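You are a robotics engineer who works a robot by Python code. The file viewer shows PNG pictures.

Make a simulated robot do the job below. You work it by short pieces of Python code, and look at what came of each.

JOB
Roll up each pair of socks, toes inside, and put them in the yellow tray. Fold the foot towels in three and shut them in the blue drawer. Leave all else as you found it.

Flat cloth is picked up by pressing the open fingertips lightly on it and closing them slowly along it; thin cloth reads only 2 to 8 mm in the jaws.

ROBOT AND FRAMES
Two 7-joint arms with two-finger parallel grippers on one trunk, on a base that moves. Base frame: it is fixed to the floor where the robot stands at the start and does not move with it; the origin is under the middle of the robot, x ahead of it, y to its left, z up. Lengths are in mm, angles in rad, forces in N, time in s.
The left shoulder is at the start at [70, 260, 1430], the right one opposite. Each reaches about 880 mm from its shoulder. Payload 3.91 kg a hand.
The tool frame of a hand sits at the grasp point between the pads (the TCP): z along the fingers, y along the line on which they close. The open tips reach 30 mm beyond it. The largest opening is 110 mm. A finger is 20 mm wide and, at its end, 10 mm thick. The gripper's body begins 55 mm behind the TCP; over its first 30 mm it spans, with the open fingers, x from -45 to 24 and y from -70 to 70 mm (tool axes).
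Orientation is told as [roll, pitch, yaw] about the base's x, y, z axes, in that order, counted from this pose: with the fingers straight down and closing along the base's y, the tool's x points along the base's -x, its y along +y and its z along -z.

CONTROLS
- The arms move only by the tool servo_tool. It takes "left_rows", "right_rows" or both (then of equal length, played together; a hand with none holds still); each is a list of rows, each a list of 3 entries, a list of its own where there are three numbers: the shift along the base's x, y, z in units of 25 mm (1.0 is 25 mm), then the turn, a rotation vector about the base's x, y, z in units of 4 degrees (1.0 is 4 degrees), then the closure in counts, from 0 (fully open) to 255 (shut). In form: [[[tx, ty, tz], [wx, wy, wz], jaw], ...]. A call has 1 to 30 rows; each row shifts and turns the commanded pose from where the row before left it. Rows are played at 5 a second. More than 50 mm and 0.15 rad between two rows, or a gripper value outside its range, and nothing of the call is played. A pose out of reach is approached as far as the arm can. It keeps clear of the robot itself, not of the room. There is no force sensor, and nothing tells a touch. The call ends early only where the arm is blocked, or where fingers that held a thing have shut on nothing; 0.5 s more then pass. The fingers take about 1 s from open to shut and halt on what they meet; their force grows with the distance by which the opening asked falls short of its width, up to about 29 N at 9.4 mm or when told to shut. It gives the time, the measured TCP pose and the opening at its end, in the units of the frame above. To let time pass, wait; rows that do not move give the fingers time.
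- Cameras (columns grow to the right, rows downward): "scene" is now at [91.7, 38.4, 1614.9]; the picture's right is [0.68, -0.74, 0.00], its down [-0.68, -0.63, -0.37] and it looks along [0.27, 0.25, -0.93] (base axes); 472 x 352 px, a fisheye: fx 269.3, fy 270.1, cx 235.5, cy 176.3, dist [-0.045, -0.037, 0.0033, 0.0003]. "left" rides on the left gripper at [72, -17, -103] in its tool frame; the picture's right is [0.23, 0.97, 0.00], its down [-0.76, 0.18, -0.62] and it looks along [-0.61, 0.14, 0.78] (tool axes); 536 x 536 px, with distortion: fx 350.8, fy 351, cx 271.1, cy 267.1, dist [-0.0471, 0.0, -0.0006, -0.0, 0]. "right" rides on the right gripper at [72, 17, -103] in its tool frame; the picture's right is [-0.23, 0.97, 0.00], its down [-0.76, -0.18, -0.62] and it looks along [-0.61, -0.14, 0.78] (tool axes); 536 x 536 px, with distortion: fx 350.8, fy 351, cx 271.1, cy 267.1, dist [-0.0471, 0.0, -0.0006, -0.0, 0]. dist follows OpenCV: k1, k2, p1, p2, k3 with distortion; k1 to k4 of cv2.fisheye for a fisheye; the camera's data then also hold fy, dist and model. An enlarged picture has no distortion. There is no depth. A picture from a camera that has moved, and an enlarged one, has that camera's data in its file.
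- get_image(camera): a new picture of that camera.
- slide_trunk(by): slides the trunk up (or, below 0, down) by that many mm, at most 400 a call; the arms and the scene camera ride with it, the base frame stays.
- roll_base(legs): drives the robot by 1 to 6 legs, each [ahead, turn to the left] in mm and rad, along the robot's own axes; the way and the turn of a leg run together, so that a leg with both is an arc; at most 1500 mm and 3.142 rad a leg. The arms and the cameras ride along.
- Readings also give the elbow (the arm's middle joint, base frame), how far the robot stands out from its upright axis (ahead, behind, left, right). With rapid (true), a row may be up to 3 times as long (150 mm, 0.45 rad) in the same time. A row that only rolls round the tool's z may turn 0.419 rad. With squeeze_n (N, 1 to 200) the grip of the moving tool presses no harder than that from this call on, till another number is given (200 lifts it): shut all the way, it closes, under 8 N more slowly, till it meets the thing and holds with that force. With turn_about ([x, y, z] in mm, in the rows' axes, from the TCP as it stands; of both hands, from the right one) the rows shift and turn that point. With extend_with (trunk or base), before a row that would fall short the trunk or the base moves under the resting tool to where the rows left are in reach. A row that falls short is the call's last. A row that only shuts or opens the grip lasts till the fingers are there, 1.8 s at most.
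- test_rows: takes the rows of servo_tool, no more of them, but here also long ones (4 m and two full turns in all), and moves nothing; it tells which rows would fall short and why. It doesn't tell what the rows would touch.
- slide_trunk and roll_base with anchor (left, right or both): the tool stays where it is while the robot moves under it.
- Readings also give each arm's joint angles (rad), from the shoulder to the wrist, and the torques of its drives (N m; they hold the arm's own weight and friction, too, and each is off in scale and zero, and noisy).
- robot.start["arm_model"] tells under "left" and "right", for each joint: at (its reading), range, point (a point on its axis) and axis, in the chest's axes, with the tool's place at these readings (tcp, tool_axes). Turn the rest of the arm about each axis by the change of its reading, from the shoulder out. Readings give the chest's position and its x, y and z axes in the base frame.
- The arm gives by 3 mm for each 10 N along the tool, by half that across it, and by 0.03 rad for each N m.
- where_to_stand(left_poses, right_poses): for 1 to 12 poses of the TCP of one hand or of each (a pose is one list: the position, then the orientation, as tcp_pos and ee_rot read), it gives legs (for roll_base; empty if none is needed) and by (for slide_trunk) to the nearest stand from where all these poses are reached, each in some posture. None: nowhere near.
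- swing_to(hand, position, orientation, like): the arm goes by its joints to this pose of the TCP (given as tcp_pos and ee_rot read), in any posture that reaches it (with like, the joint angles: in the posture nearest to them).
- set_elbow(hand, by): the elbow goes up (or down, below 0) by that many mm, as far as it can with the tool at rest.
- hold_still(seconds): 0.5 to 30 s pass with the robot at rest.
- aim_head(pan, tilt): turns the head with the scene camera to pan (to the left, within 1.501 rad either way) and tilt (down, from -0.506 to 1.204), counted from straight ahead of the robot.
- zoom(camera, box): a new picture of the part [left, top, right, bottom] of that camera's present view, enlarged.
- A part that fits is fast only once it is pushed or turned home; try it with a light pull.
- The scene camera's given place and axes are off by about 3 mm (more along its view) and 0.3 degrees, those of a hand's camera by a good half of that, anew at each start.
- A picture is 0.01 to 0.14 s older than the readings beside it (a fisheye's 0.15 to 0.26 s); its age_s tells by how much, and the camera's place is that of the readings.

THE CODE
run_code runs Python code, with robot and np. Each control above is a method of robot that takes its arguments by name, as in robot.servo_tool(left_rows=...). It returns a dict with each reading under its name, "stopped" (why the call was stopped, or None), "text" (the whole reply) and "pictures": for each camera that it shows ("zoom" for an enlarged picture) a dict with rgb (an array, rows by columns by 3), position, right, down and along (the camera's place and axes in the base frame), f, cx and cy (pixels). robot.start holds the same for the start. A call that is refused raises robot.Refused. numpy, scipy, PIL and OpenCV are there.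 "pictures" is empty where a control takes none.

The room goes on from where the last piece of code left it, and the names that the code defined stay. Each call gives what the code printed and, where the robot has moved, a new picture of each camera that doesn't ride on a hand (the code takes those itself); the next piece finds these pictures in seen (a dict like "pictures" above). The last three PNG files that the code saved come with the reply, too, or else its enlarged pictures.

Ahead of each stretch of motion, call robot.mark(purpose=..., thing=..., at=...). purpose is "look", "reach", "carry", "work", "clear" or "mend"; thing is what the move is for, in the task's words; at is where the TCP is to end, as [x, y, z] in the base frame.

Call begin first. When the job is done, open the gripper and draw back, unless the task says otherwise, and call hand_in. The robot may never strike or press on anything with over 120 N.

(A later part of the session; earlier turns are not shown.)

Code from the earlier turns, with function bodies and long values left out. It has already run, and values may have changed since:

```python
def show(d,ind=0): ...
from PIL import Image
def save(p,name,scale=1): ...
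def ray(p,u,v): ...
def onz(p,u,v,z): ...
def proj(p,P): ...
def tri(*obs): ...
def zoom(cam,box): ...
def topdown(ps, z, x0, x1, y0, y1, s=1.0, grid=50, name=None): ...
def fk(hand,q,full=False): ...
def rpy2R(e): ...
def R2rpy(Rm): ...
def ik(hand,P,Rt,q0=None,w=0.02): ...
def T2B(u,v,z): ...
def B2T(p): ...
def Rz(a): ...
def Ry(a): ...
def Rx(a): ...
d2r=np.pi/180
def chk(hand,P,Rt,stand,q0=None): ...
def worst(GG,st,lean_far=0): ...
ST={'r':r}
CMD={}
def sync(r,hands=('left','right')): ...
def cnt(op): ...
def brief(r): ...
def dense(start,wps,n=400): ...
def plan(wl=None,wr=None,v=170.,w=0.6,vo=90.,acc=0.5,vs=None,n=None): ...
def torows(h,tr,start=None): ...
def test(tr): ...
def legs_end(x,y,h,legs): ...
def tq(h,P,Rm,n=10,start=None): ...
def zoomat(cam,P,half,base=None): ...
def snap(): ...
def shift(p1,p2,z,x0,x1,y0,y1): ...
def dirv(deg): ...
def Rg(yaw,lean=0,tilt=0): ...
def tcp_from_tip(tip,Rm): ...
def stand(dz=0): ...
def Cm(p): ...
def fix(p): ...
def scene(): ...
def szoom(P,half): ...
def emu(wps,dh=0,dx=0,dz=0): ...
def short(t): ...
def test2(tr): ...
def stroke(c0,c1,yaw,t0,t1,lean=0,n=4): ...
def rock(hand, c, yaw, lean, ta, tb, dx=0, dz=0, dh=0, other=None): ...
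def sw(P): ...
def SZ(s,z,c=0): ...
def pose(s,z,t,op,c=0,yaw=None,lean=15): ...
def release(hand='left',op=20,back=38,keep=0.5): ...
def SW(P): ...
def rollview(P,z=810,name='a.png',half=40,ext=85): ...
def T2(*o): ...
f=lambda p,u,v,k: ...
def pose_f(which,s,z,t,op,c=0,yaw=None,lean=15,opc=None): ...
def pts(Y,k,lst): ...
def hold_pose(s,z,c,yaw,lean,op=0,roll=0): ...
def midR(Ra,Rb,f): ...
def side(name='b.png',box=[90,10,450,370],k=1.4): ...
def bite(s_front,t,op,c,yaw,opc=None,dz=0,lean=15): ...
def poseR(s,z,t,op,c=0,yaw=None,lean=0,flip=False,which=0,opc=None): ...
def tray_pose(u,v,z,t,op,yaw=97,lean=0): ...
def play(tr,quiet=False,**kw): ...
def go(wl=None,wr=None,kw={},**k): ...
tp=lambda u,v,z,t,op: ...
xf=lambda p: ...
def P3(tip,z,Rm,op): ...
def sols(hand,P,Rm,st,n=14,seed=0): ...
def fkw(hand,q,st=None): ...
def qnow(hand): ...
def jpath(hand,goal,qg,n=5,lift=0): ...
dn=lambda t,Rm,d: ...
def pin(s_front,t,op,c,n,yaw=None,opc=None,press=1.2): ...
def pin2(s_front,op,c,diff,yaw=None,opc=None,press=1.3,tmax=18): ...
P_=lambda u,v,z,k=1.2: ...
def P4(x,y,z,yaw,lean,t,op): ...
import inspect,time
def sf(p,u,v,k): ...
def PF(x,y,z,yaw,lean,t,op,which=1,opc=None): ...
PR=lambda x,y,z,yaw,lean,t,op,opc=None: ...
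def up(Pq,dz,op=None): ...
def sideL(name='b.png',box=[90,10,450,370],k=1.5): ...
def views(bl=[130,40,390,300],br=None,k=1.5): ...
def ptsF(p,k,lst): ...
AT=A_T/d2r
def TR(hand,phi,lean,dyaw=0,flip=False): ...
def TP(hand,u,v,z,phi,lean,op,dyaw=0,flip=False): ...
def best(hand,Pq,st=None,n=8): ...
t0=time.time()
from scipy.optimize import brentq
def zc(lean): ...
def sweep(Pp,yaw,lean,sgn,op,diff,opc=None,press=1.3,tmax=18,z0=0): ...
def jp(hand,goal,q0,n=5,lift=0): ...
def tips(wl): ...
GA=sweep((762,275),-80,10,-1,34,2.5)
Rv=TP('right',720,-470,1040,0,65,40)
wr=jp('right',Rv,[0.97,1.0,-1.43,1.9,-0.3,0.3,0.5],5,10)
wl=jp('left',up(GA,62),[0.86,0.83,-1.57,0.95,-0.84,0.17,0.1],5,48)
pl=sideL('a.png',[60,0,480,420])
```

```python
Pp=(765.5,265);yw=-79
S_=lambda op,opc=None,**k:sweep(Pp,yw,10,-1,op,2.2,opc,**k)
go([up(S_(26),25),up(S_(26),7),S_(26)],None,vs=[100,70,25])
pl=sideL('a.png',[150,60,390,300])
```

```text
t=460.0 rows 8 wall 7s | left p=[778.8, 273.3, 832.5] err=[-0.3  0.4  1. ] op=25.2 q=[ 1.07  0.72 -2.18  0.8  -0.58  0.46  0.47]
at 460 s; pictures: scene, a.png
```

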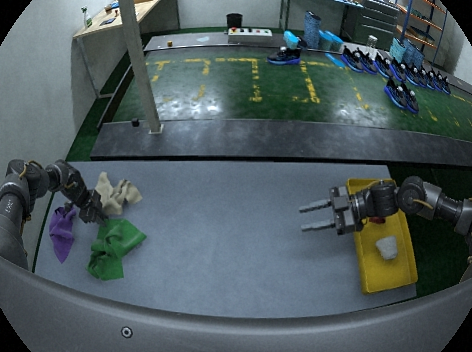

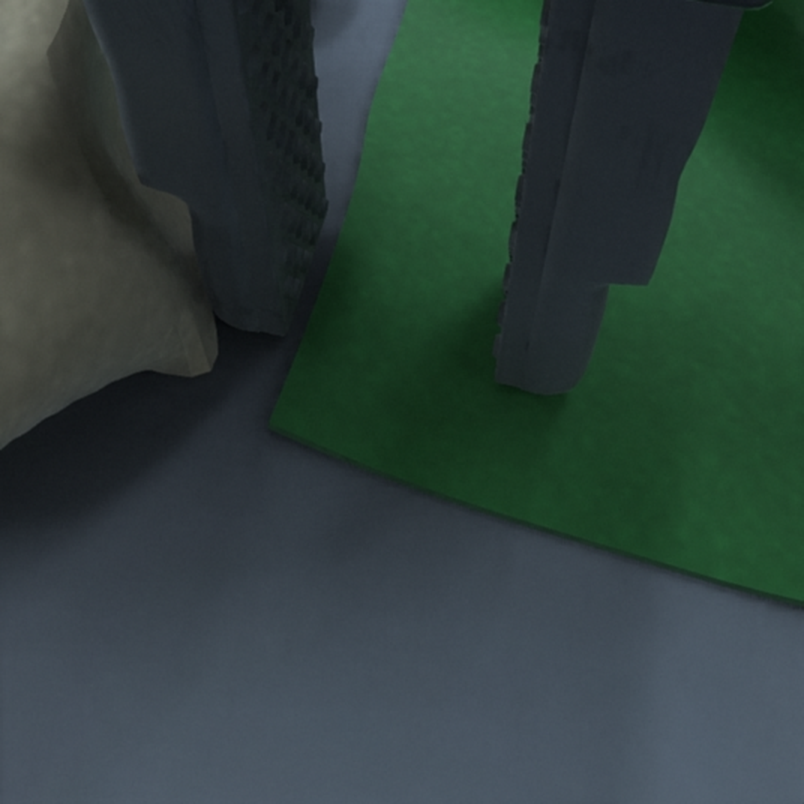

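```python
k=dict(press=1.8,tmax=10)
go([S_(19,**k),S_(12,**k),S_(6,**k),S_(3,0,**k)],None,v=40,vo=22)
pl=sideL('a.png',[150,60,390,300])
```

```text
t=462.0 rows 9 wall 12s | left p=[771.3, 271.9, 832.5] err=[0.3 0.5 1.5] op=1.7 q=[ 1.06  0.63 -2.25  0.65 -0.65  0.61  0.47]
at 462 s; pictures: scene, a.png
```

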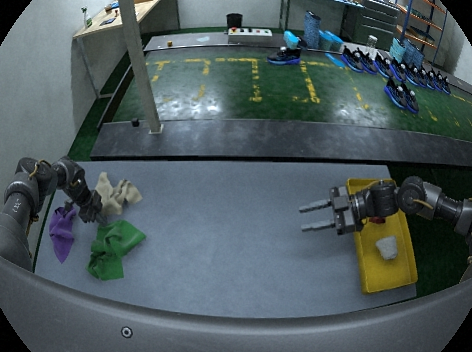

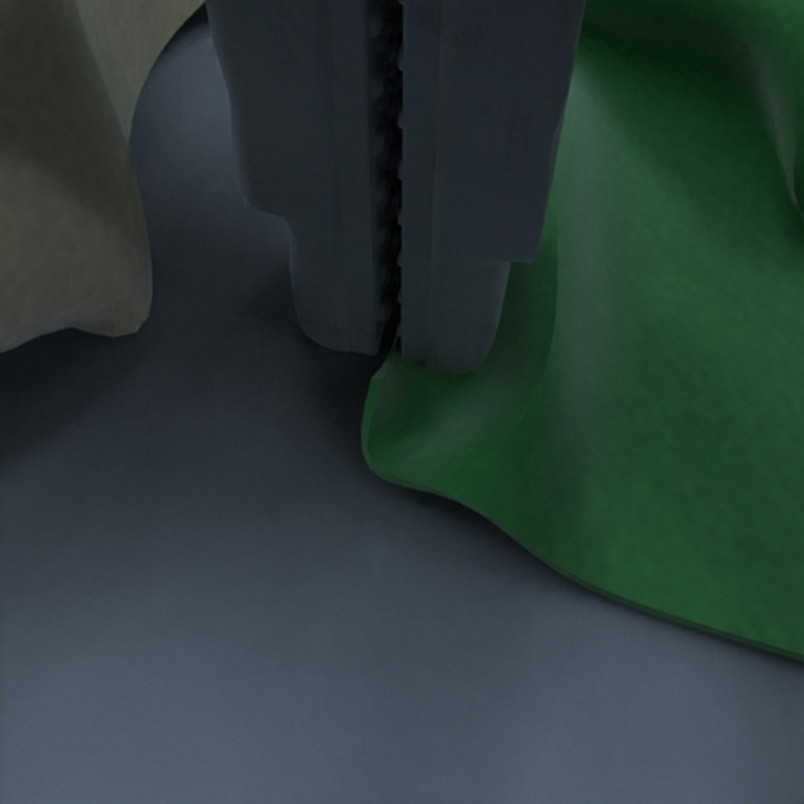

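```python
pl=sideL('a.png',[225,130,325,230])
Z=szoom(np.array([765,270,810.]),18);save(Z,'b.png',1.6)
```

```text
at 462 s; pictures: a.png, b.png
```

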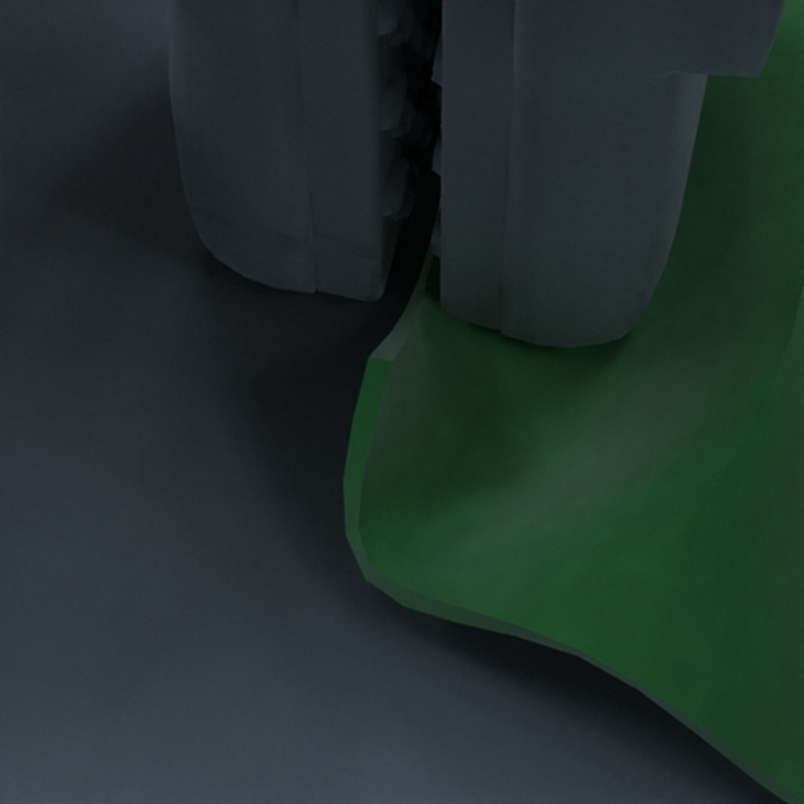

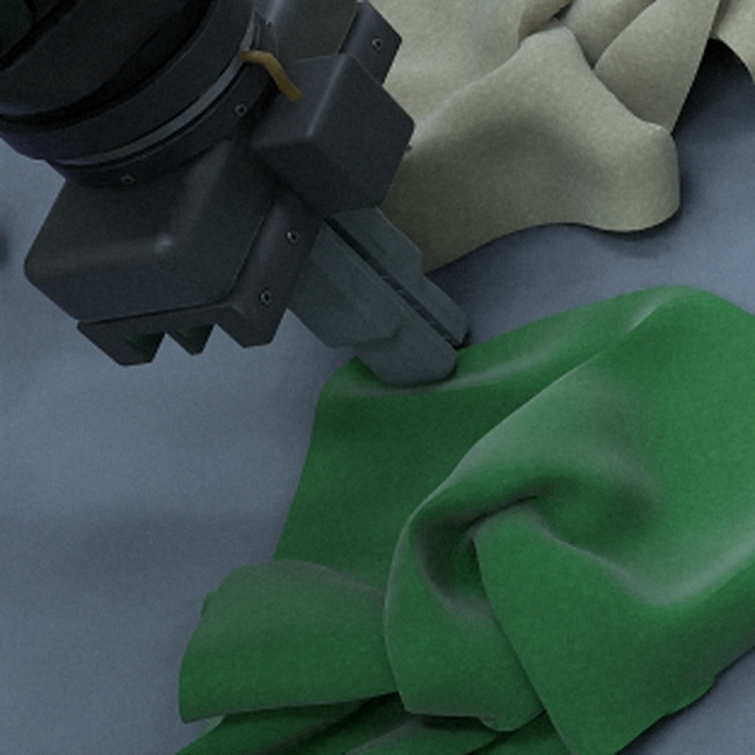

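```python
for phi,lean in[(60,10),(45,15),(30,20)]:
    print(phi,lean,best('left',TP('left',760,-120,1290,phi,lean,0)),best('right',TP('right',800,-290,1230,phi,lean,0)))
wl=[P4(766,264,850,-79,10,-4,0),TP('left',765,130,1000,18,10,0),TP('left',755,60,1150,40,10,0),TP('left',755,-30,1260,55,10,0),TP('left',760,-120,1290,60,10,0)]
print(test2(plan(wl,None,v=180)))
```

```text
60 10 none 0.10 [ 0.72  0.05 -1.04  2.26 -0.45 -1.9  -0.17]
45 15 none 0.04 [ 0.53 -0.14 -0.75  2.23 -0.13 -1.96 -0.79]
30 20 none 0.03 [ 1.67  0.14 -1.48  2.11 -1.44 -0.46  1.81]
row 13, 14, 15, 16, 17, 18, 19, 20 (row 13: joint 4 at its end (1 is at the shoulder); short by 22.0 mm and 0.035 rad; the last po
at 462 s; pictures: scene
```

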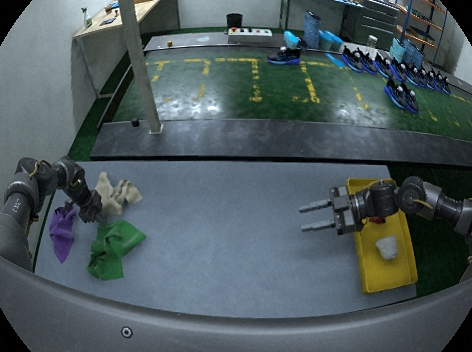

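```python
for u,v,phi,lean in[(900,-120,55,10),(900,-120,45,20),(860,-150,50,20),(860,-200,55,15),(930,-60,55,10),(880,-60,40,30),(820,-150,40,35)]:
    wl=[P4(766,264,850,-79,10,-4,0),TP('left',780,130,1000,18,10,0),TP('left',800+(u-800)*.5,60,1150,0.7*phi,lean,0),TP('left',u-15,v*.4,1250,0.95*phi,lean,0),TP('left',u,v,1280,phi,lean,0)]
    print(u,v,phi,lean,test2(plan(wl,None,v=180)),best('left',wl[-1],n=4))
```

```text
900 -120 55 10 OK 0.13 [ 0.91  0.57 -1.04  2.33  1.28 -1.88 -1.67]
900 -120 45 20 OK 0.30 [ 2.01  0.86 -1.96  2.22 -0.8  -0.46  1.13]
860 -150 50 20 OK 0.11 [ 2.08  0.75 -2.07  2.4  -0.8  -0.7   1.34]
860 -200 55 15 OK 0.09 [ 1.06  0.52 -1.33  2.42  1.12 -1.85 -1.24]
930 -60 55 10 OK 0.30 [ 1.92  0.93 -1.91  2.21 -0.87 -0.71  1.04]
880 -60 40 30 OK 0.36 [ 1.73  1.16 -1.59  2.15 -0.84 -0.13  0.82]
820 -150 40 35 OK 0.12 [ 1.89  1.03 -1.81  2.39 -0.7  -0.33  1.07]
at 462 s; pictures: scene
```

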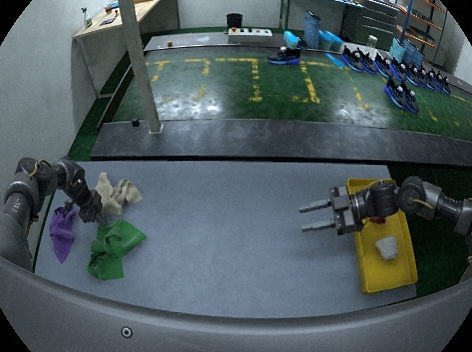

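```python
wl=[P4(766,264,850,-79,10,-4,0),TP('left',770,130,1000,15,12,0),TP('left',790,70,1140,25,22,0),TP('left',820,-20,1230,36,28,0),TP('left',900,-110,1280,45,20,0)]
print(test2(plan(wl,None,v=180)))
robot.mark(purpose='carry',thing='green foot towel',at=[float(x) for x in wl[-1][0]])
go(wl,None,vs=[90,170,190,190,190])
def fullR(name='b.png'):
    pr=robot.get_image(camera='right')['pictures']['right'];Image.fromarray(pr['rgb'][::-1,::-1]).resize((804,804),Image.LANCZOS).save(name);return pr
def fullL(name='a.png'):
    pr=robot.get_image(camera='left')['pictures']['left'];Image.fromarray(pr['rgb'][::-1,::-1]).resize((804,804),Image.LANCZOS).save(name);return pr
pr=fullR();pl=fullL()
Z=szoom(T2B(900,-110,1080),80);save(Z,'c.png',1.7)
```

```text
OK
 t=466.7 rows 21 wall 27s | left p=[885.0, 5.1, 1300.8] err=[-0.7  0.5  0.9] op=1.7 q=[ 1.86  0.92 -1.74  2.21 -0.94 -0.44  1.09]
at 468 s; pictures: scene, b.png, a.png, c.png
```

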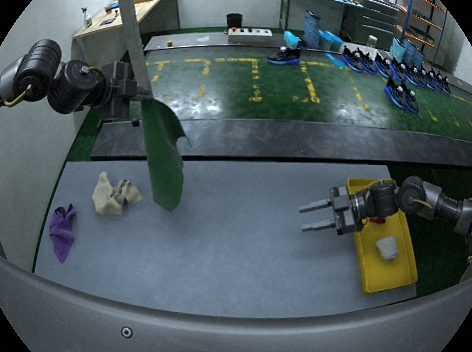

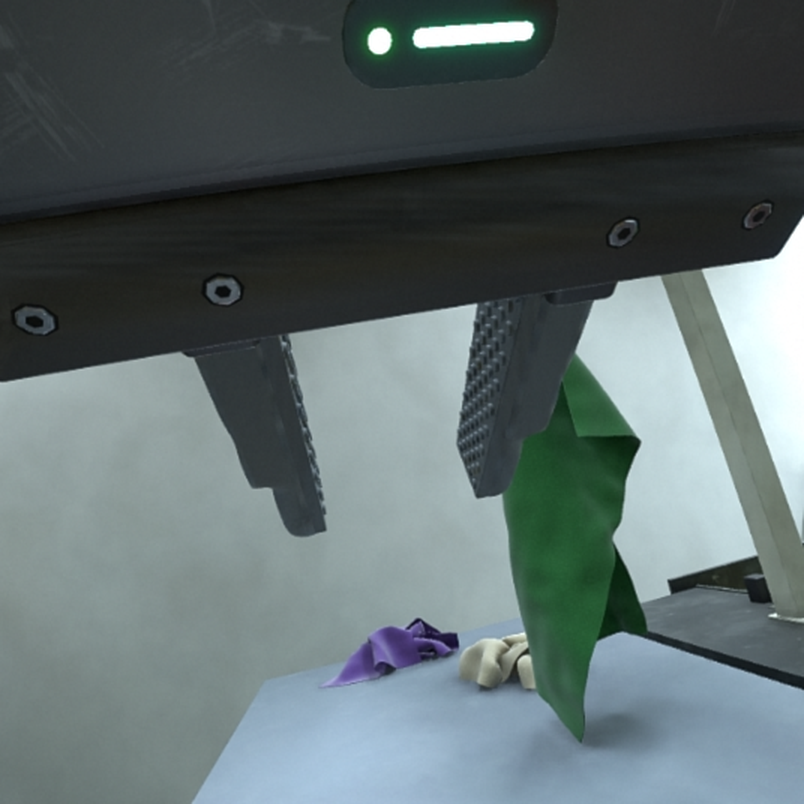

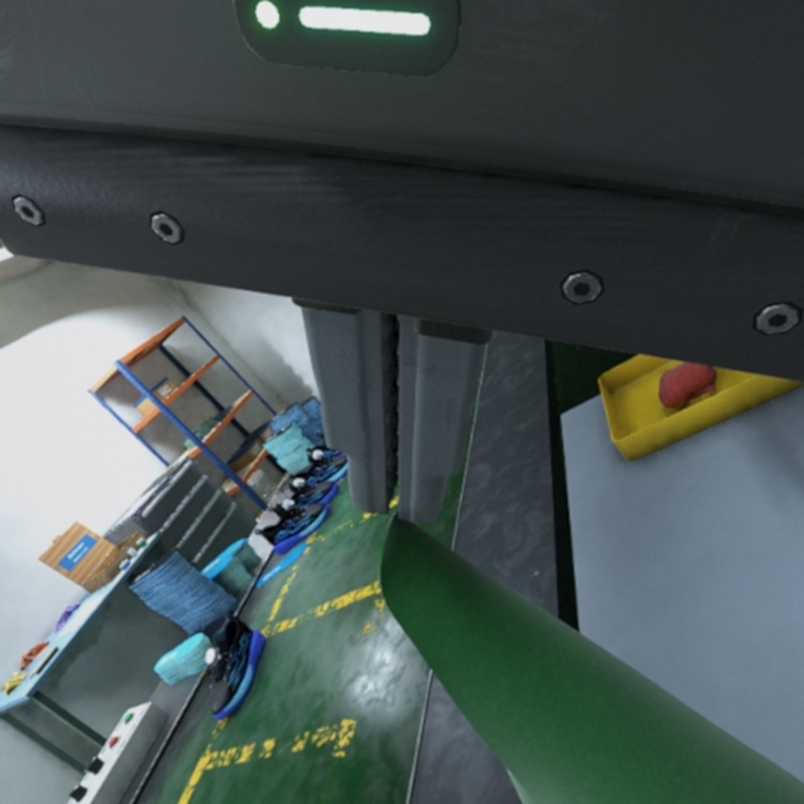

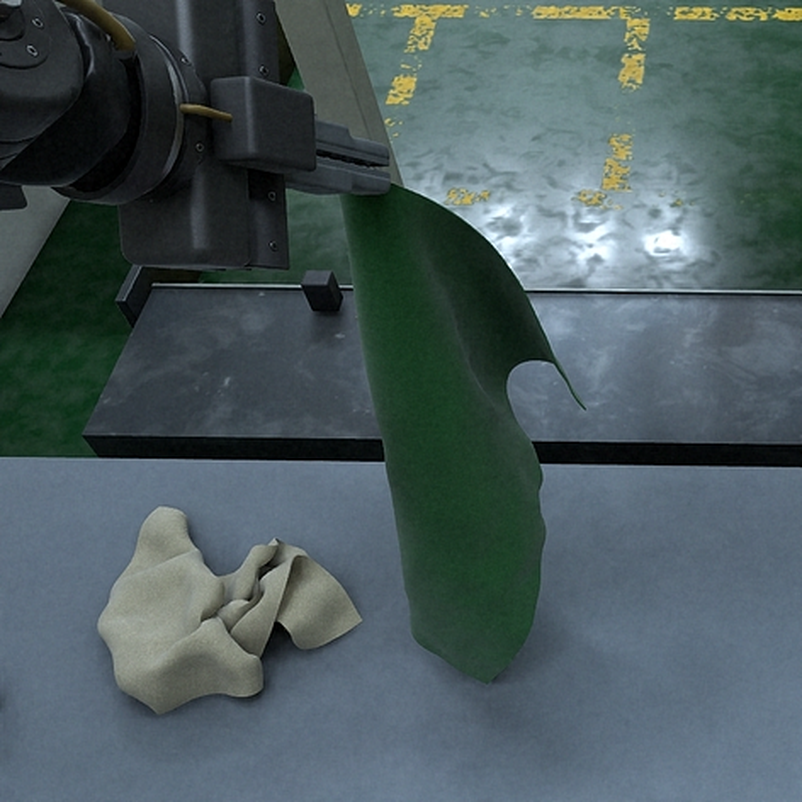

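```python
def TT(X): return np.round(B2T(X),1)
for nm,a,b in[('B',(585,408),(577,435)),('B2',(555,362),(640,440)),('C',(490,683),(583,742))]:
    X,e=tri(f(Z,*a,1.7),sf(pr,*b,1.5));print(nm,TT(X),e)
print('grip',TT(CMD['left'][0]+30*CMD['left'][1][:,2]))
pr2=side('b.png',[40,100,260,320],1.5)
Z2=szoom(T2B(900,-170,1110),30);save(Z2,'c.png',1.7)
pl2=sideL('a.png',[215,120,335,240])
```

```text
B [ 918.9 -187.1 1075.7] [2.2, 2.2]
B2 [ 986.3 -158.9 1057.7] [4.6, 4.6]
C [878.2 -74.1 785.4] [13.7, 13.7]
grip [ 900. -110. 1280.]
at 472 s; pictures: b.png, c.png, a.png
```

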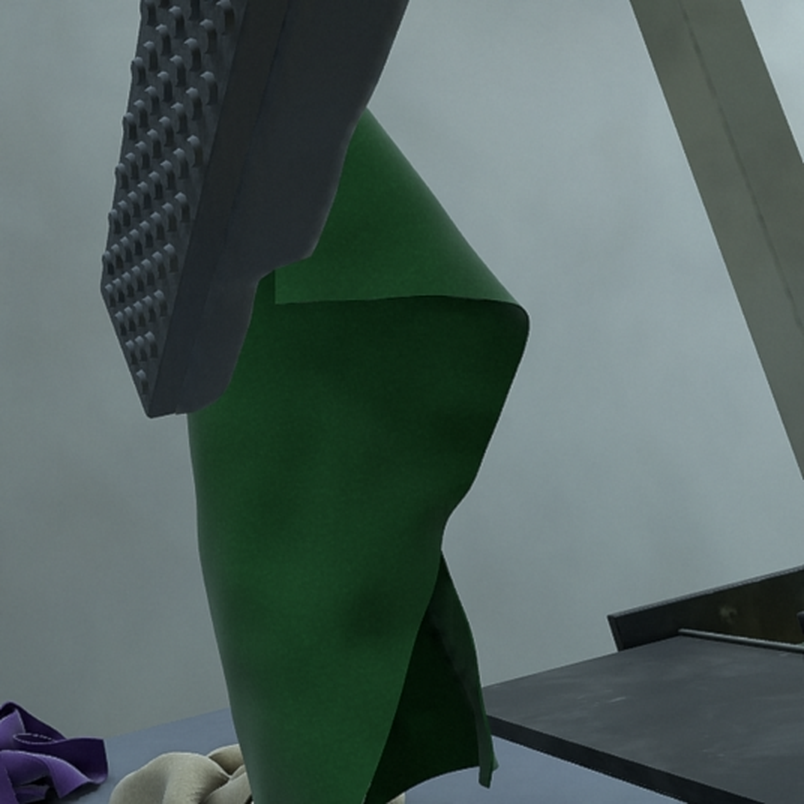

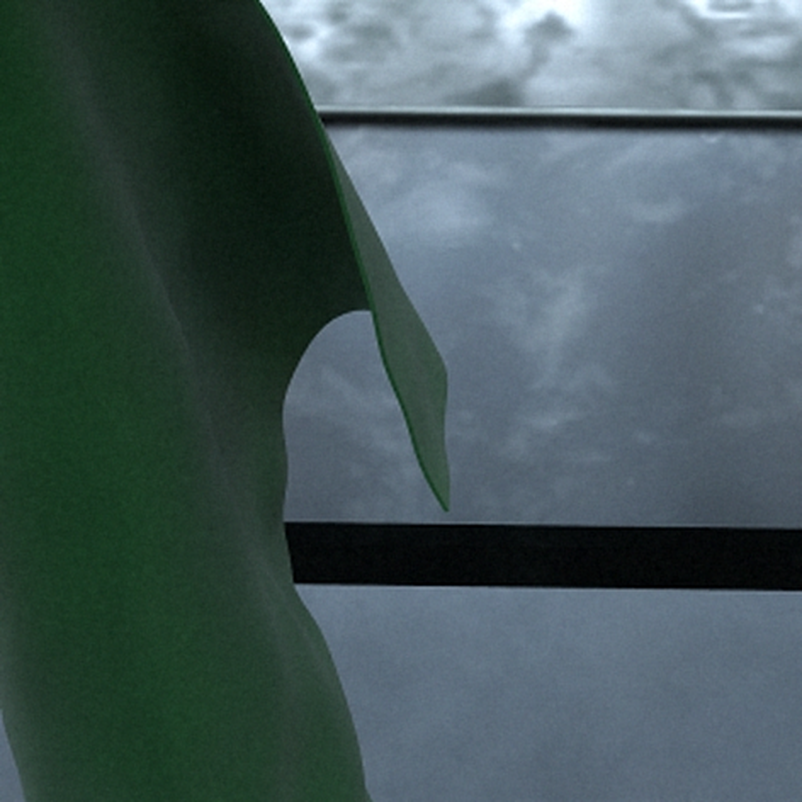

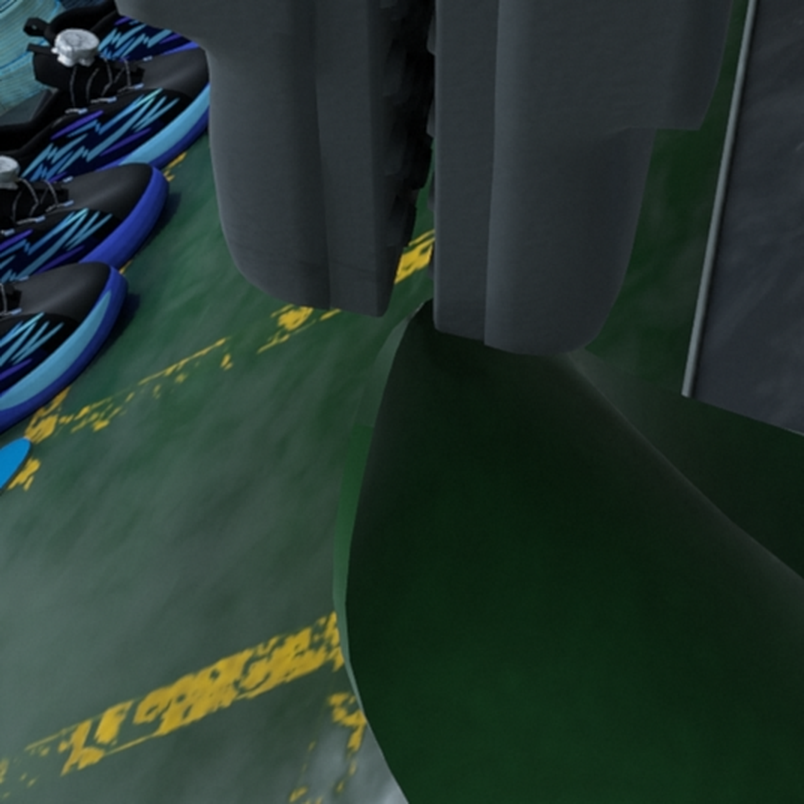

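```python
def PT(u,v,z,Rm,op): return (tcp_from_tip(T2B(u,v,z),Rm),Rm,op)
for yw,ln in[(AT+22,80),(AT+35,75),(AT+35,65)]:
    Rm=Rg(yw,ln,0);d=Rm[:,2]
    Pg=PT(937,-180,1086,Rm,46);Pp=(Pg[0]-d*75,Rm,46)
    wr=[PT(770,-370,1062,midR(CMD['right'][1],Rm,0.4),44),PT(825,-275,1088,midR(CMD['right'][1],Rm,0.85),46),Pp,Pg]
    print(yw,ln,test2(plan(None,wr,v=170)),best('right',Pg,n=4))
```

```text
28.760901982543714 80 OK 0.35 [ 0.72 -0.05 -1.54  1.32  0.78 -0.68  0.6 ]
41.760901982543714 75 OK 0.49 [ 0.81  0.09 -1.48  1.44  0.36 -0.63  0.83]
41.760901982543714 65 OK 0.49 [ 0.86  0.09 -1.38  1.49  0.05 -0.8   0.98]
at 474 s; pictures: scene
```

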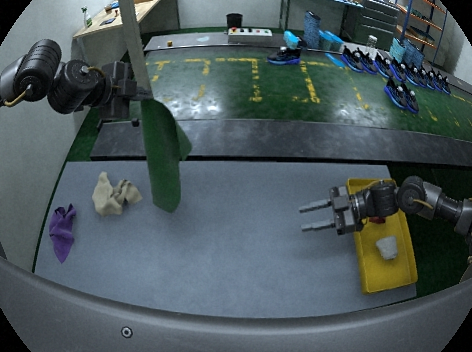

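```python
Rm=Rg(AT+26,80,0);d=Rm[:,2]
Pg=PT(937,-184,1082,Rm,46);Pp=(Pg[0]-d*100,Rm,46)
wr=[PT(765,-375,1062,midR(CMD['right'][1],Rm,0.4),44),PT(815,-280,1088,midR(CMD['right'][1],Rm,0.85),46),Pp]
robot.mark(purpose='reach',thing='second corner of the green foot towel',at=[float(x) for x in Pg[0]])
go(None,wr,v=170)
pr=fullR('b.png')
Z2=szoom(T2B(900,-170,1090),34);save(Z2,'c.png',1.7)
```

```text
t=477.5 rows 13 wall 12s | right p=[844.5, -142.5, 1105.8] err=[ 0.  -0.8  1.2] op=47.0 q=[ 0.39  0.09 -1.28  1.78  0.76 -0.61  0.14]
at 478 s; pictures: scene, b.png, c.png
```

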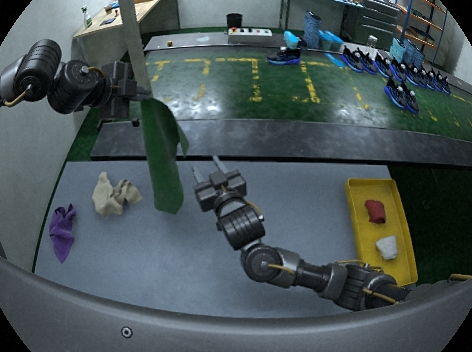

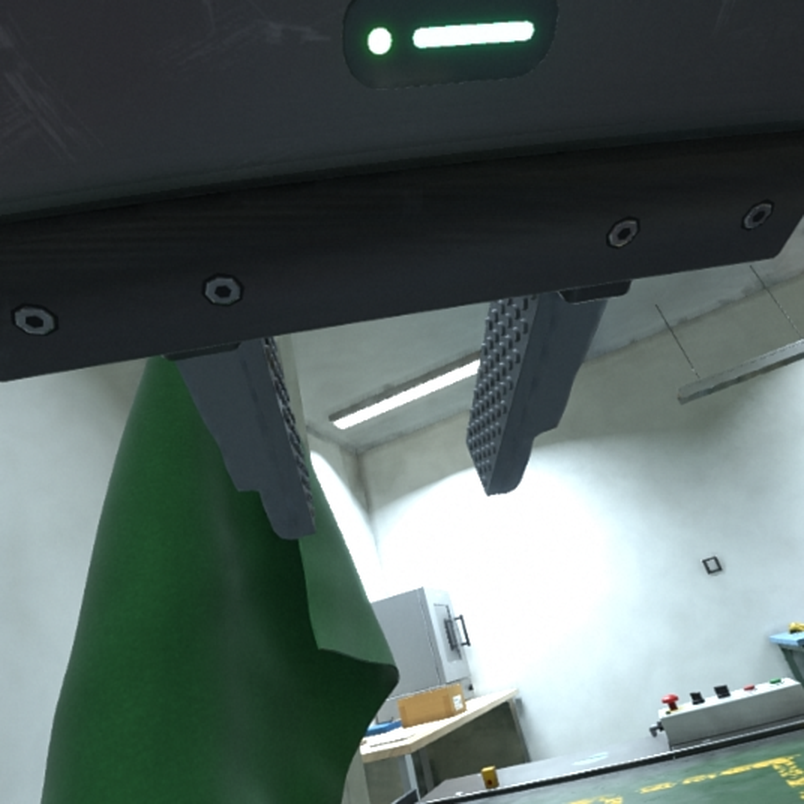

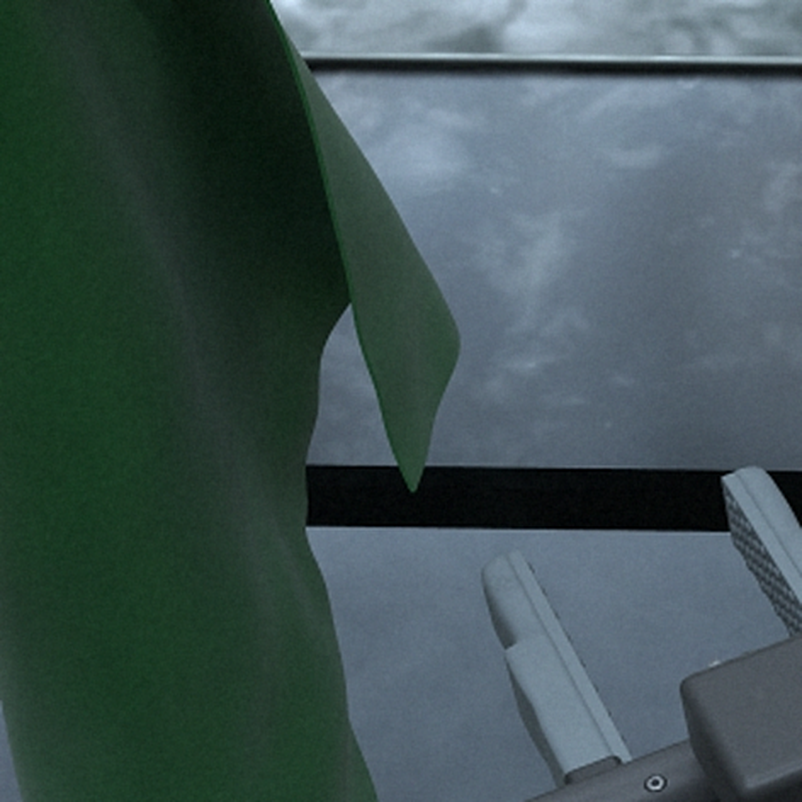

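```python
for nm,a,b in[('B',(413,491),(317,648)),('bend',(459,350),(397,672))]:
    X,e=tri(f(Z2,*a,1.7),sf(pr,*b,1.5));print(nm,TT(X),e)
pr=side('b.png',[230,20,410,200],1.5)
Z2=szoom(T2B(900,-170,1090),34);save(Z2,'c.png',1.7)
```

```text
B [ 889.4 -170.3 1070.4] [1.4, 1.4]
bend [ 946.8 -173.6 1057.7] [1.6, 1.6]
at 479 s; pictures: b.png, c.png
```

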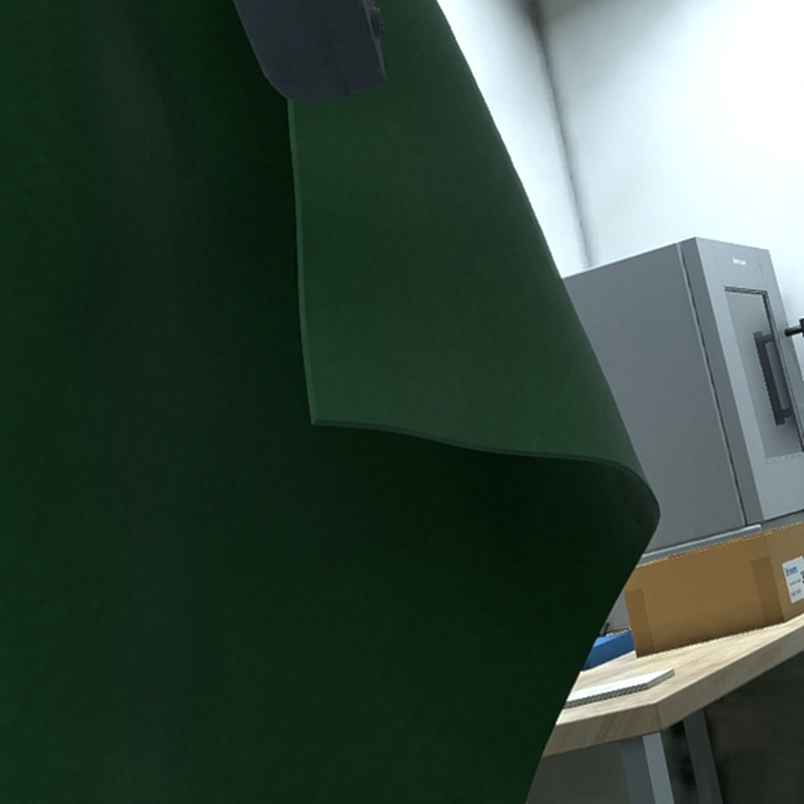

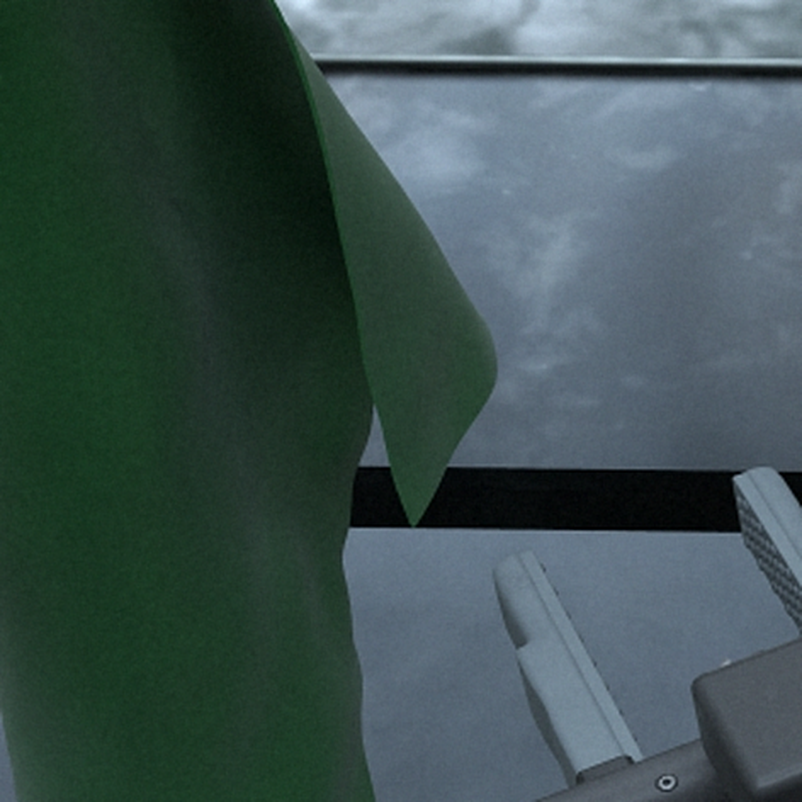

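```python
wl=[TP('left',900,-110,1225,45,20,0)]
wr=[(CMD['right'][0]+[-15,5,-55],Rg(AT+15,80,0),50)]
go(wl,wr,v=70)
robot.hold_still(seconds=1.5)
pr=fullR('b.png')
Z2=szoom(T2B(900,-150,1000),60);save(Z2,'c.png',1.7)
```

```text
t=481.1 rows 7 wall 10s | left p=[884.2, 5.3, 1245.4] err=[-1.5  0.7  0.5] op=1.7 q=[ 1.71  0.93 -1.75  2.2  -0.83 -0.56  0.97] | right p=[829.1, -136.9, 1050.6] err=[-0.4 -0.2  1. ] op=50.0 q=[ 0.27 -0.05 -1.3   1.55  0.99 -0.42  0.05]
at 483 s; pictures: scene, b.png, c.png
```

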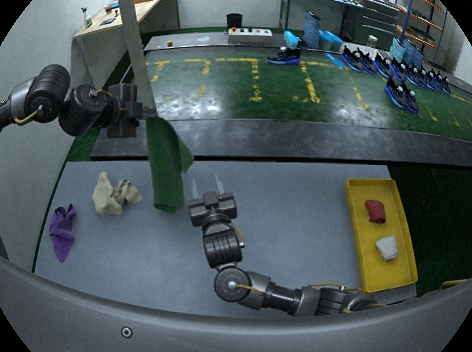

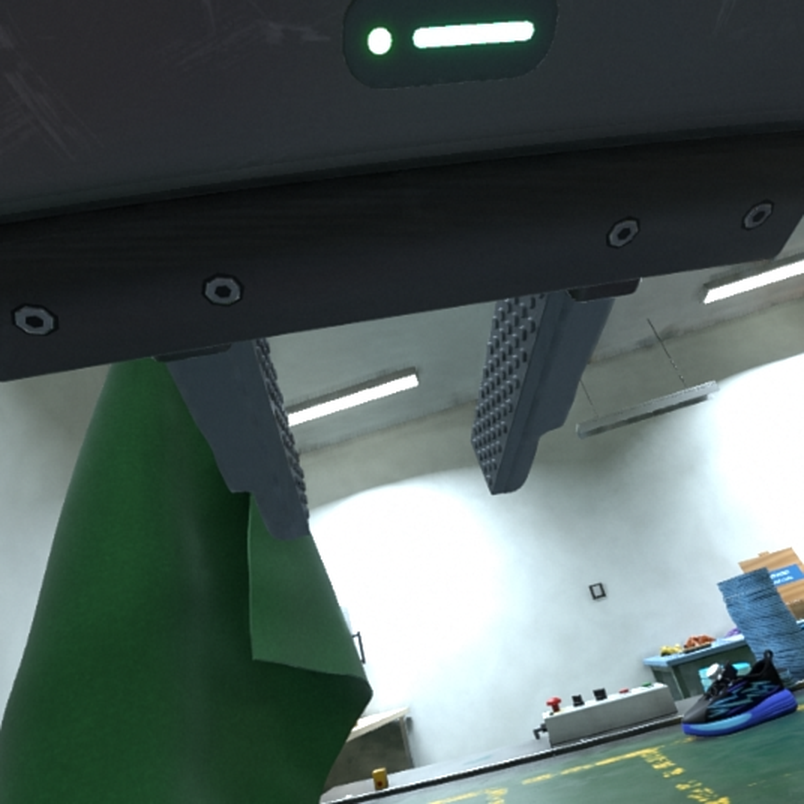

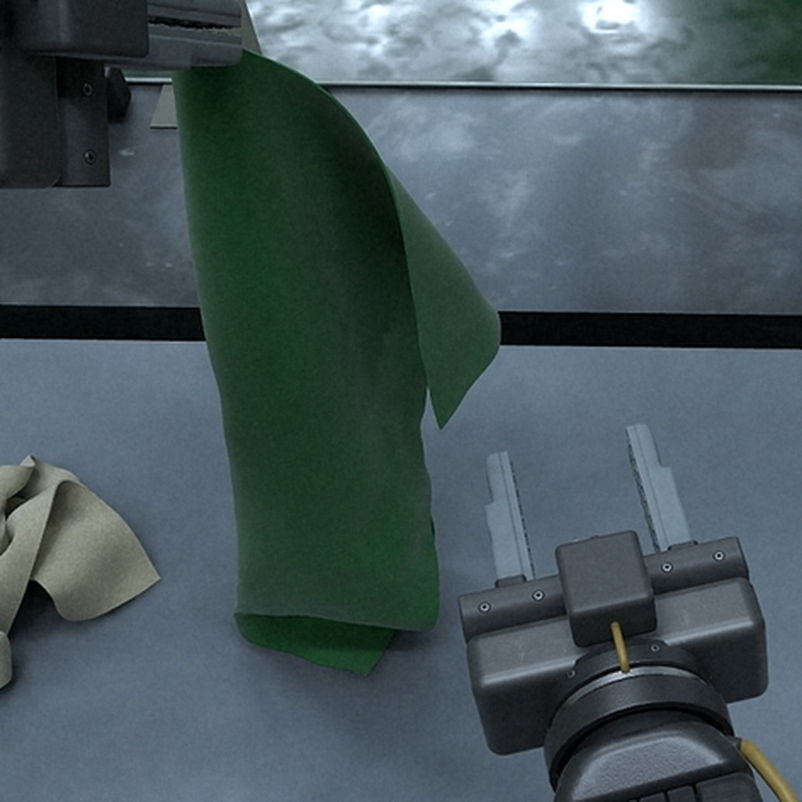

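```python
for nm,a,b in[('B',(441,429),(253,658)),('bend',(500,335),(371,690))]:
    X,e=tri(f(Z2,*a,1.7),sf(pr,*b,1.5));print(nm,TT(X),e)
print(TT(CMD['right'][0]+30*CMD['right'][1][:,2]))
pr=fullR('b.png')
```

```text
B [ 870.7 -161.5 1016.3] [0.4, 0.4]
bend [ 940.7 -179.7  998.8] [0.9, 0.9]
[ 836.2 -225.7 1044.4]
at 483 s; pictures: b.png
```

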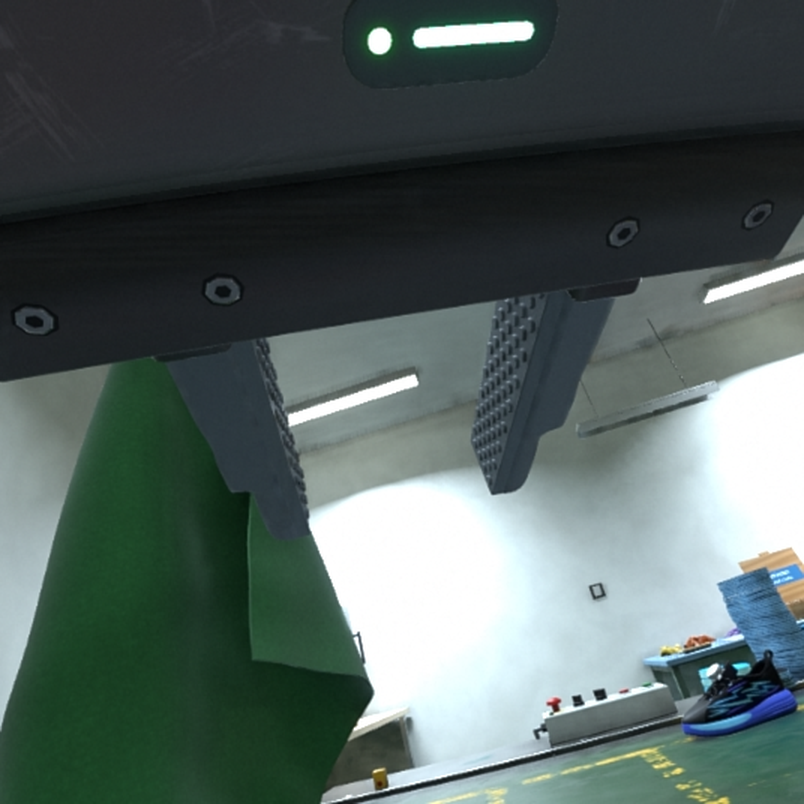

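```python
for yw in(0,8,15):
    Rm=Rg(AT+yw,78,0);d=Rm[:,2]
    Pg=PT(885,-163,1029,Rm,30)
    wr=[(Pg[0]-d*52+[0,-18,0],midR(CMD['right'][1],Rm,0.7),36),(Pg[0]-d*34,Rm,30),Pg,(Pg[0],Rm,0)]
    print(yw,test2(plan(None,wr,v=80,vo=40)),best('right',Pg,n=4))
```

```text
0 row 4, 5, 6 (row 4: the arm would meet the robot's body; short by 14.0 mm and 0.052 rad; the last pose is in reach with the trunk  0.03 [ 1.06 -0.37 -2.29  1.1   0.38 -1.53  1.84]
8 row 5, 6 (row 5: the arm would meet the robot's body; short by 16.0 mm and 0.017 rad; the last pose is in reach with the trunk mov 0.10 [ 0.54 -0.3  -1.6   1.    1.14 -0.67  0.47]
15 OK 0.21 [ 0.57 -0.19 -1.62  1.14  1.03 -0.66  0.5 ]
at 483 s; pictures: scene
```

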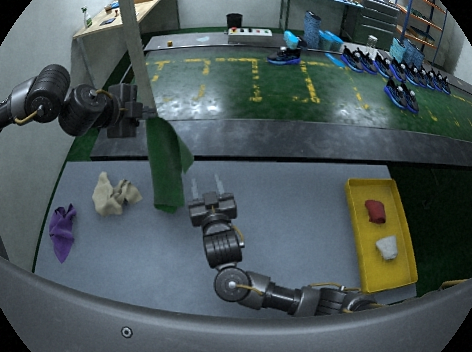

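```python
Rm=Rg(AT+15,78,0);d=Rm[:,2]
Pg=PT(885,-163,1029,Rm,32)
wr=[PT(842,-186,1037,Rm,38),PT(857,-164,1034,Rm,32),Pg]
print(test2(plan(None,wr,v=80,vo=40)))
go(None,wr,vs=[90,80,50],vo=40)
pr=side('b.png',[150,60,390,300],1.5)
Z2=szoom(T2B(880,-160,1030),20);save(Z2,'c.png',1.5)
```

```text
OK
 t=486.2 rows 10 wall 15s | right p=[870.9, -68.9, 1036.8] err=[ 0.1 -0.3  1.6] op=31.1 q=[ 0.57 -0.19 -1.61  1.15  1.03 -0.65  0.49]
at 487 s; pictures: scene, b.png, c.png
```

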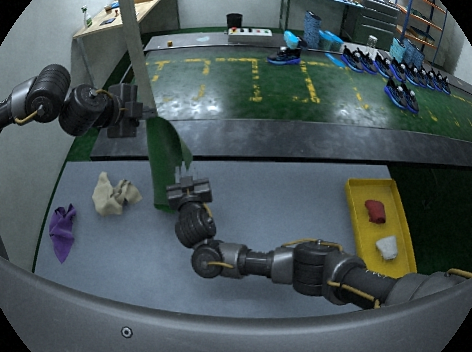

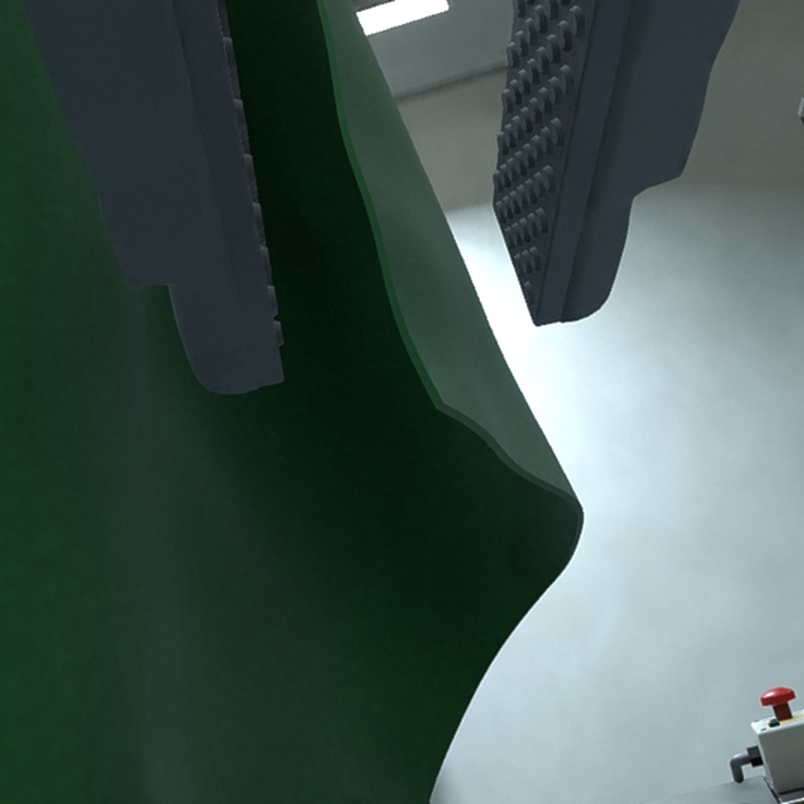

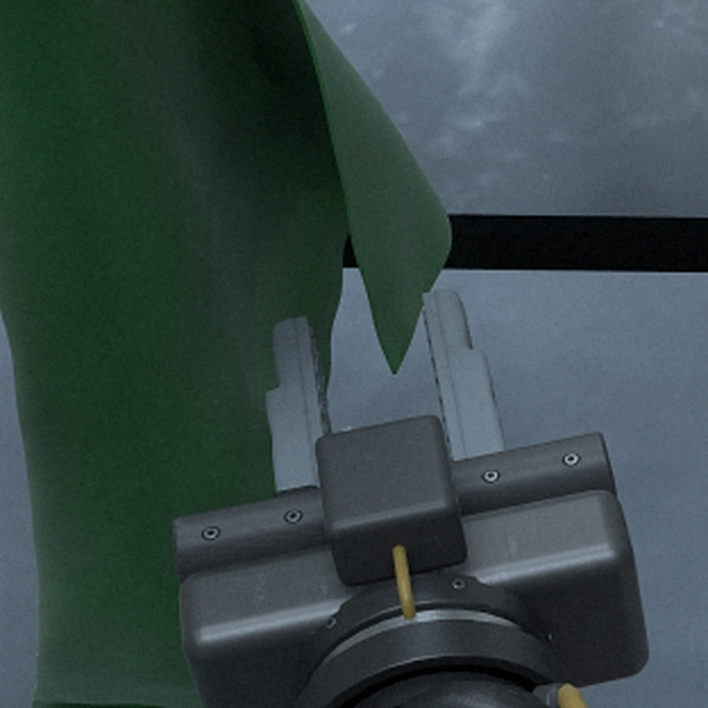

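```python
X,e=tri(f(Z2,395,374,1.5),sf(pr,441,406,1.5));print(TT(X),e)
def intool(hand,X):
    r=ST['r'];Rm=rpy2R(r[hand+'_ee_rot']);return np.round(Rm.T@(X-np.array(r[hand+'_tcp_pos'])),1)
c=intool('right',X);print(c)
p0,Rm,_=CMD['right'];p1=p0+Rm@np.array([np.clip(c[0]-15,-8,8),0,np.clip(c[2]-17,-8,10)])
go(None,[(p1,Rm,22),(p1,Rm,0)],vo=35)
pr=side('b.png',[150,60,390,300],1.5)
```

```text
[ 881.4 -167.9 1015.7] [0.8, 0.8]
[15.6 -3.4 28.4]
 t=489.6 rows 8 wall 13s | right p=[879.8, -65.0, 1034.0] err=[ 0.  -0.   1.4] op=1.9 q=[ 0.58 -0.2  -1.59  1.11  0.98 -0.64  0.53]
at 490 s; pictures: scene, b.png
```

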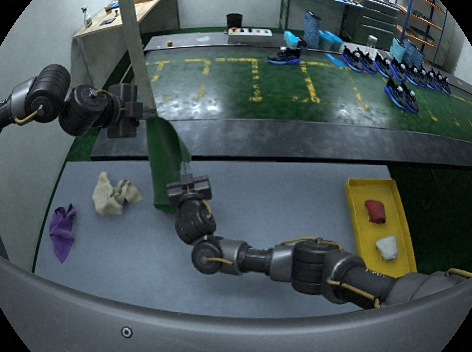

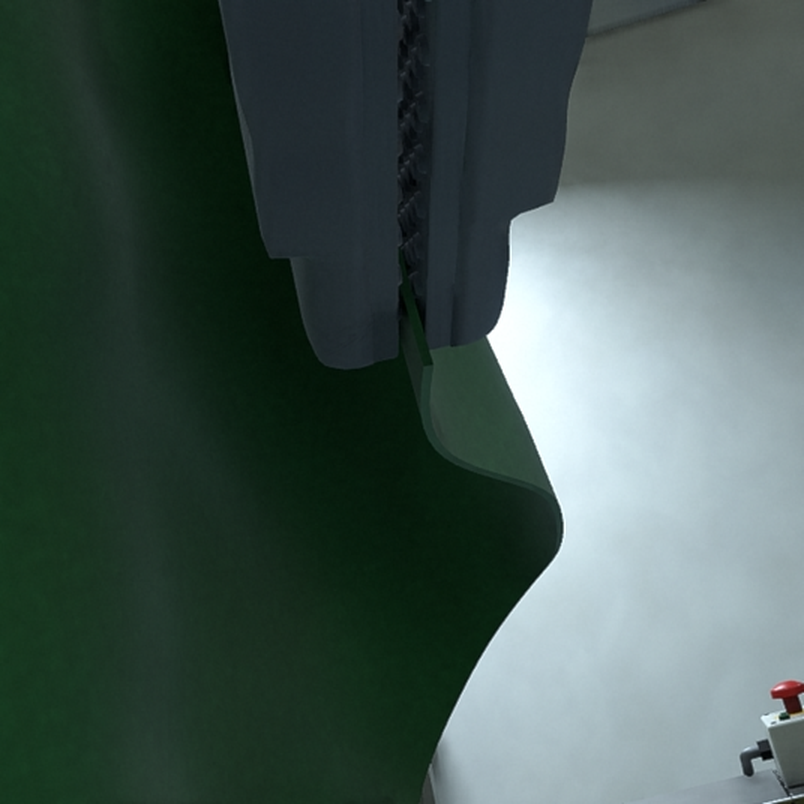

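```python
def tipT(h): return B2T(CMD[h][0]+30*CMD[h][1][:,2])
print(tipT('left'),tipT('right'),np.linalg.norm(tipT('left')-tipT('right')))
for phi,lean,uu in[(45,10,905),(50,12,915),(45,18,900)]:
    R1=TR('right',phi,lean);R0_=CMD['right'][1];wl=[];wr=[]
    a0=np.arctan2(tipT('left')[1]-tipT('right')[1],tipT('left')[2]-tipT('right')[2])
    for f_ in(0.25,0.5,0.75,1):
        Lp=tipT('left')*(1-f_)+np.array([uu,-72,1255])*f_;a=a0+(np.pi/2-a0)*f_;rad=203-6*np.sin(np.pi*f_)
        wl.append(PT(*Lp,midR(CMD['left'][1],TR('left',phi,lean),f_),0))
        wr.append(PT(Lp[0],Lp[1]-rad*np.sin(a),Lp[2]-rad*np.cos(a),midR(R0_,R1,f_),0))
    print(phi,lean,uu,test2(plan(wl,wr,v=170)))
```

```text
[ 900. -110. 1225.] [ 894.33 -160.5  1026.33] 205.06260755148318
45 10 905 OK
50 12 915 OK
45 18 900 OK
at 490 s; pictures: scene
```

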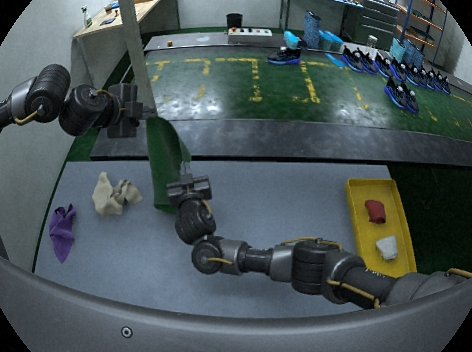

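```python
def spread_wps(uu,vl,zz,phi,lean,rad1):
    R1=TR('right',phi,lean);R0_=CMD['right'][1];wl=[];wr=[];L0=tipT('left');D=tipT('right')-L0;r0=np.linalg.norm(D);D=D/r0;D1=np.array([0,-1.,0])
    ang=np.arccos(D@D1)
    for f_ in(0.25,0.5,0.75,1):
        Lp=L0*(1-f_)+np.array([uu,vl,zz])*f_;dd=(np.sin((1-f_)*ang)*D+np.sin(f_*ang)*D1)/np.sin(ang);rad=r0+(rad1-r0)*f_-8*np.sin(np.pi*f_)
        wl.append(PT(*Lp,midR(CMD['left'][1],TR('left',phi,lean),f_),0));wr.append(PT(*(Lp+dd*rad),midR(R0_,R1,f_),0))
    return wl,wr
wl,wr=spread_wps(905,-72,1255,45,10,203)
robot.mark(purpose='work',thing='green foot towel',at=[float(x) for x in wr[-1][0]])
go(wl,wr,v=150)
Z2=szoom(T2B(905,-175,1080),75);save(Z2,'c.png',1.7)
pr=fullR('b.png')
```

```text
t=493.1 rows 15 wall 25s | left p=[884.8, 38.3, 1276.5] err=[-1.   0.5  0.6] op=1.7 q=[ 1.87  0.88 -1.8   2.22 -1.08 -0.55  1.21] | right p=[910.5, -174.8, 1276.9] err=[-0.4 -0.6  1. ] op=1.9 q=[ 0.7  -0.26 -0.55  1.87 -0.33 -1.85 -0.75]
at 494 s; pictures: scene, c.png, b.png
```

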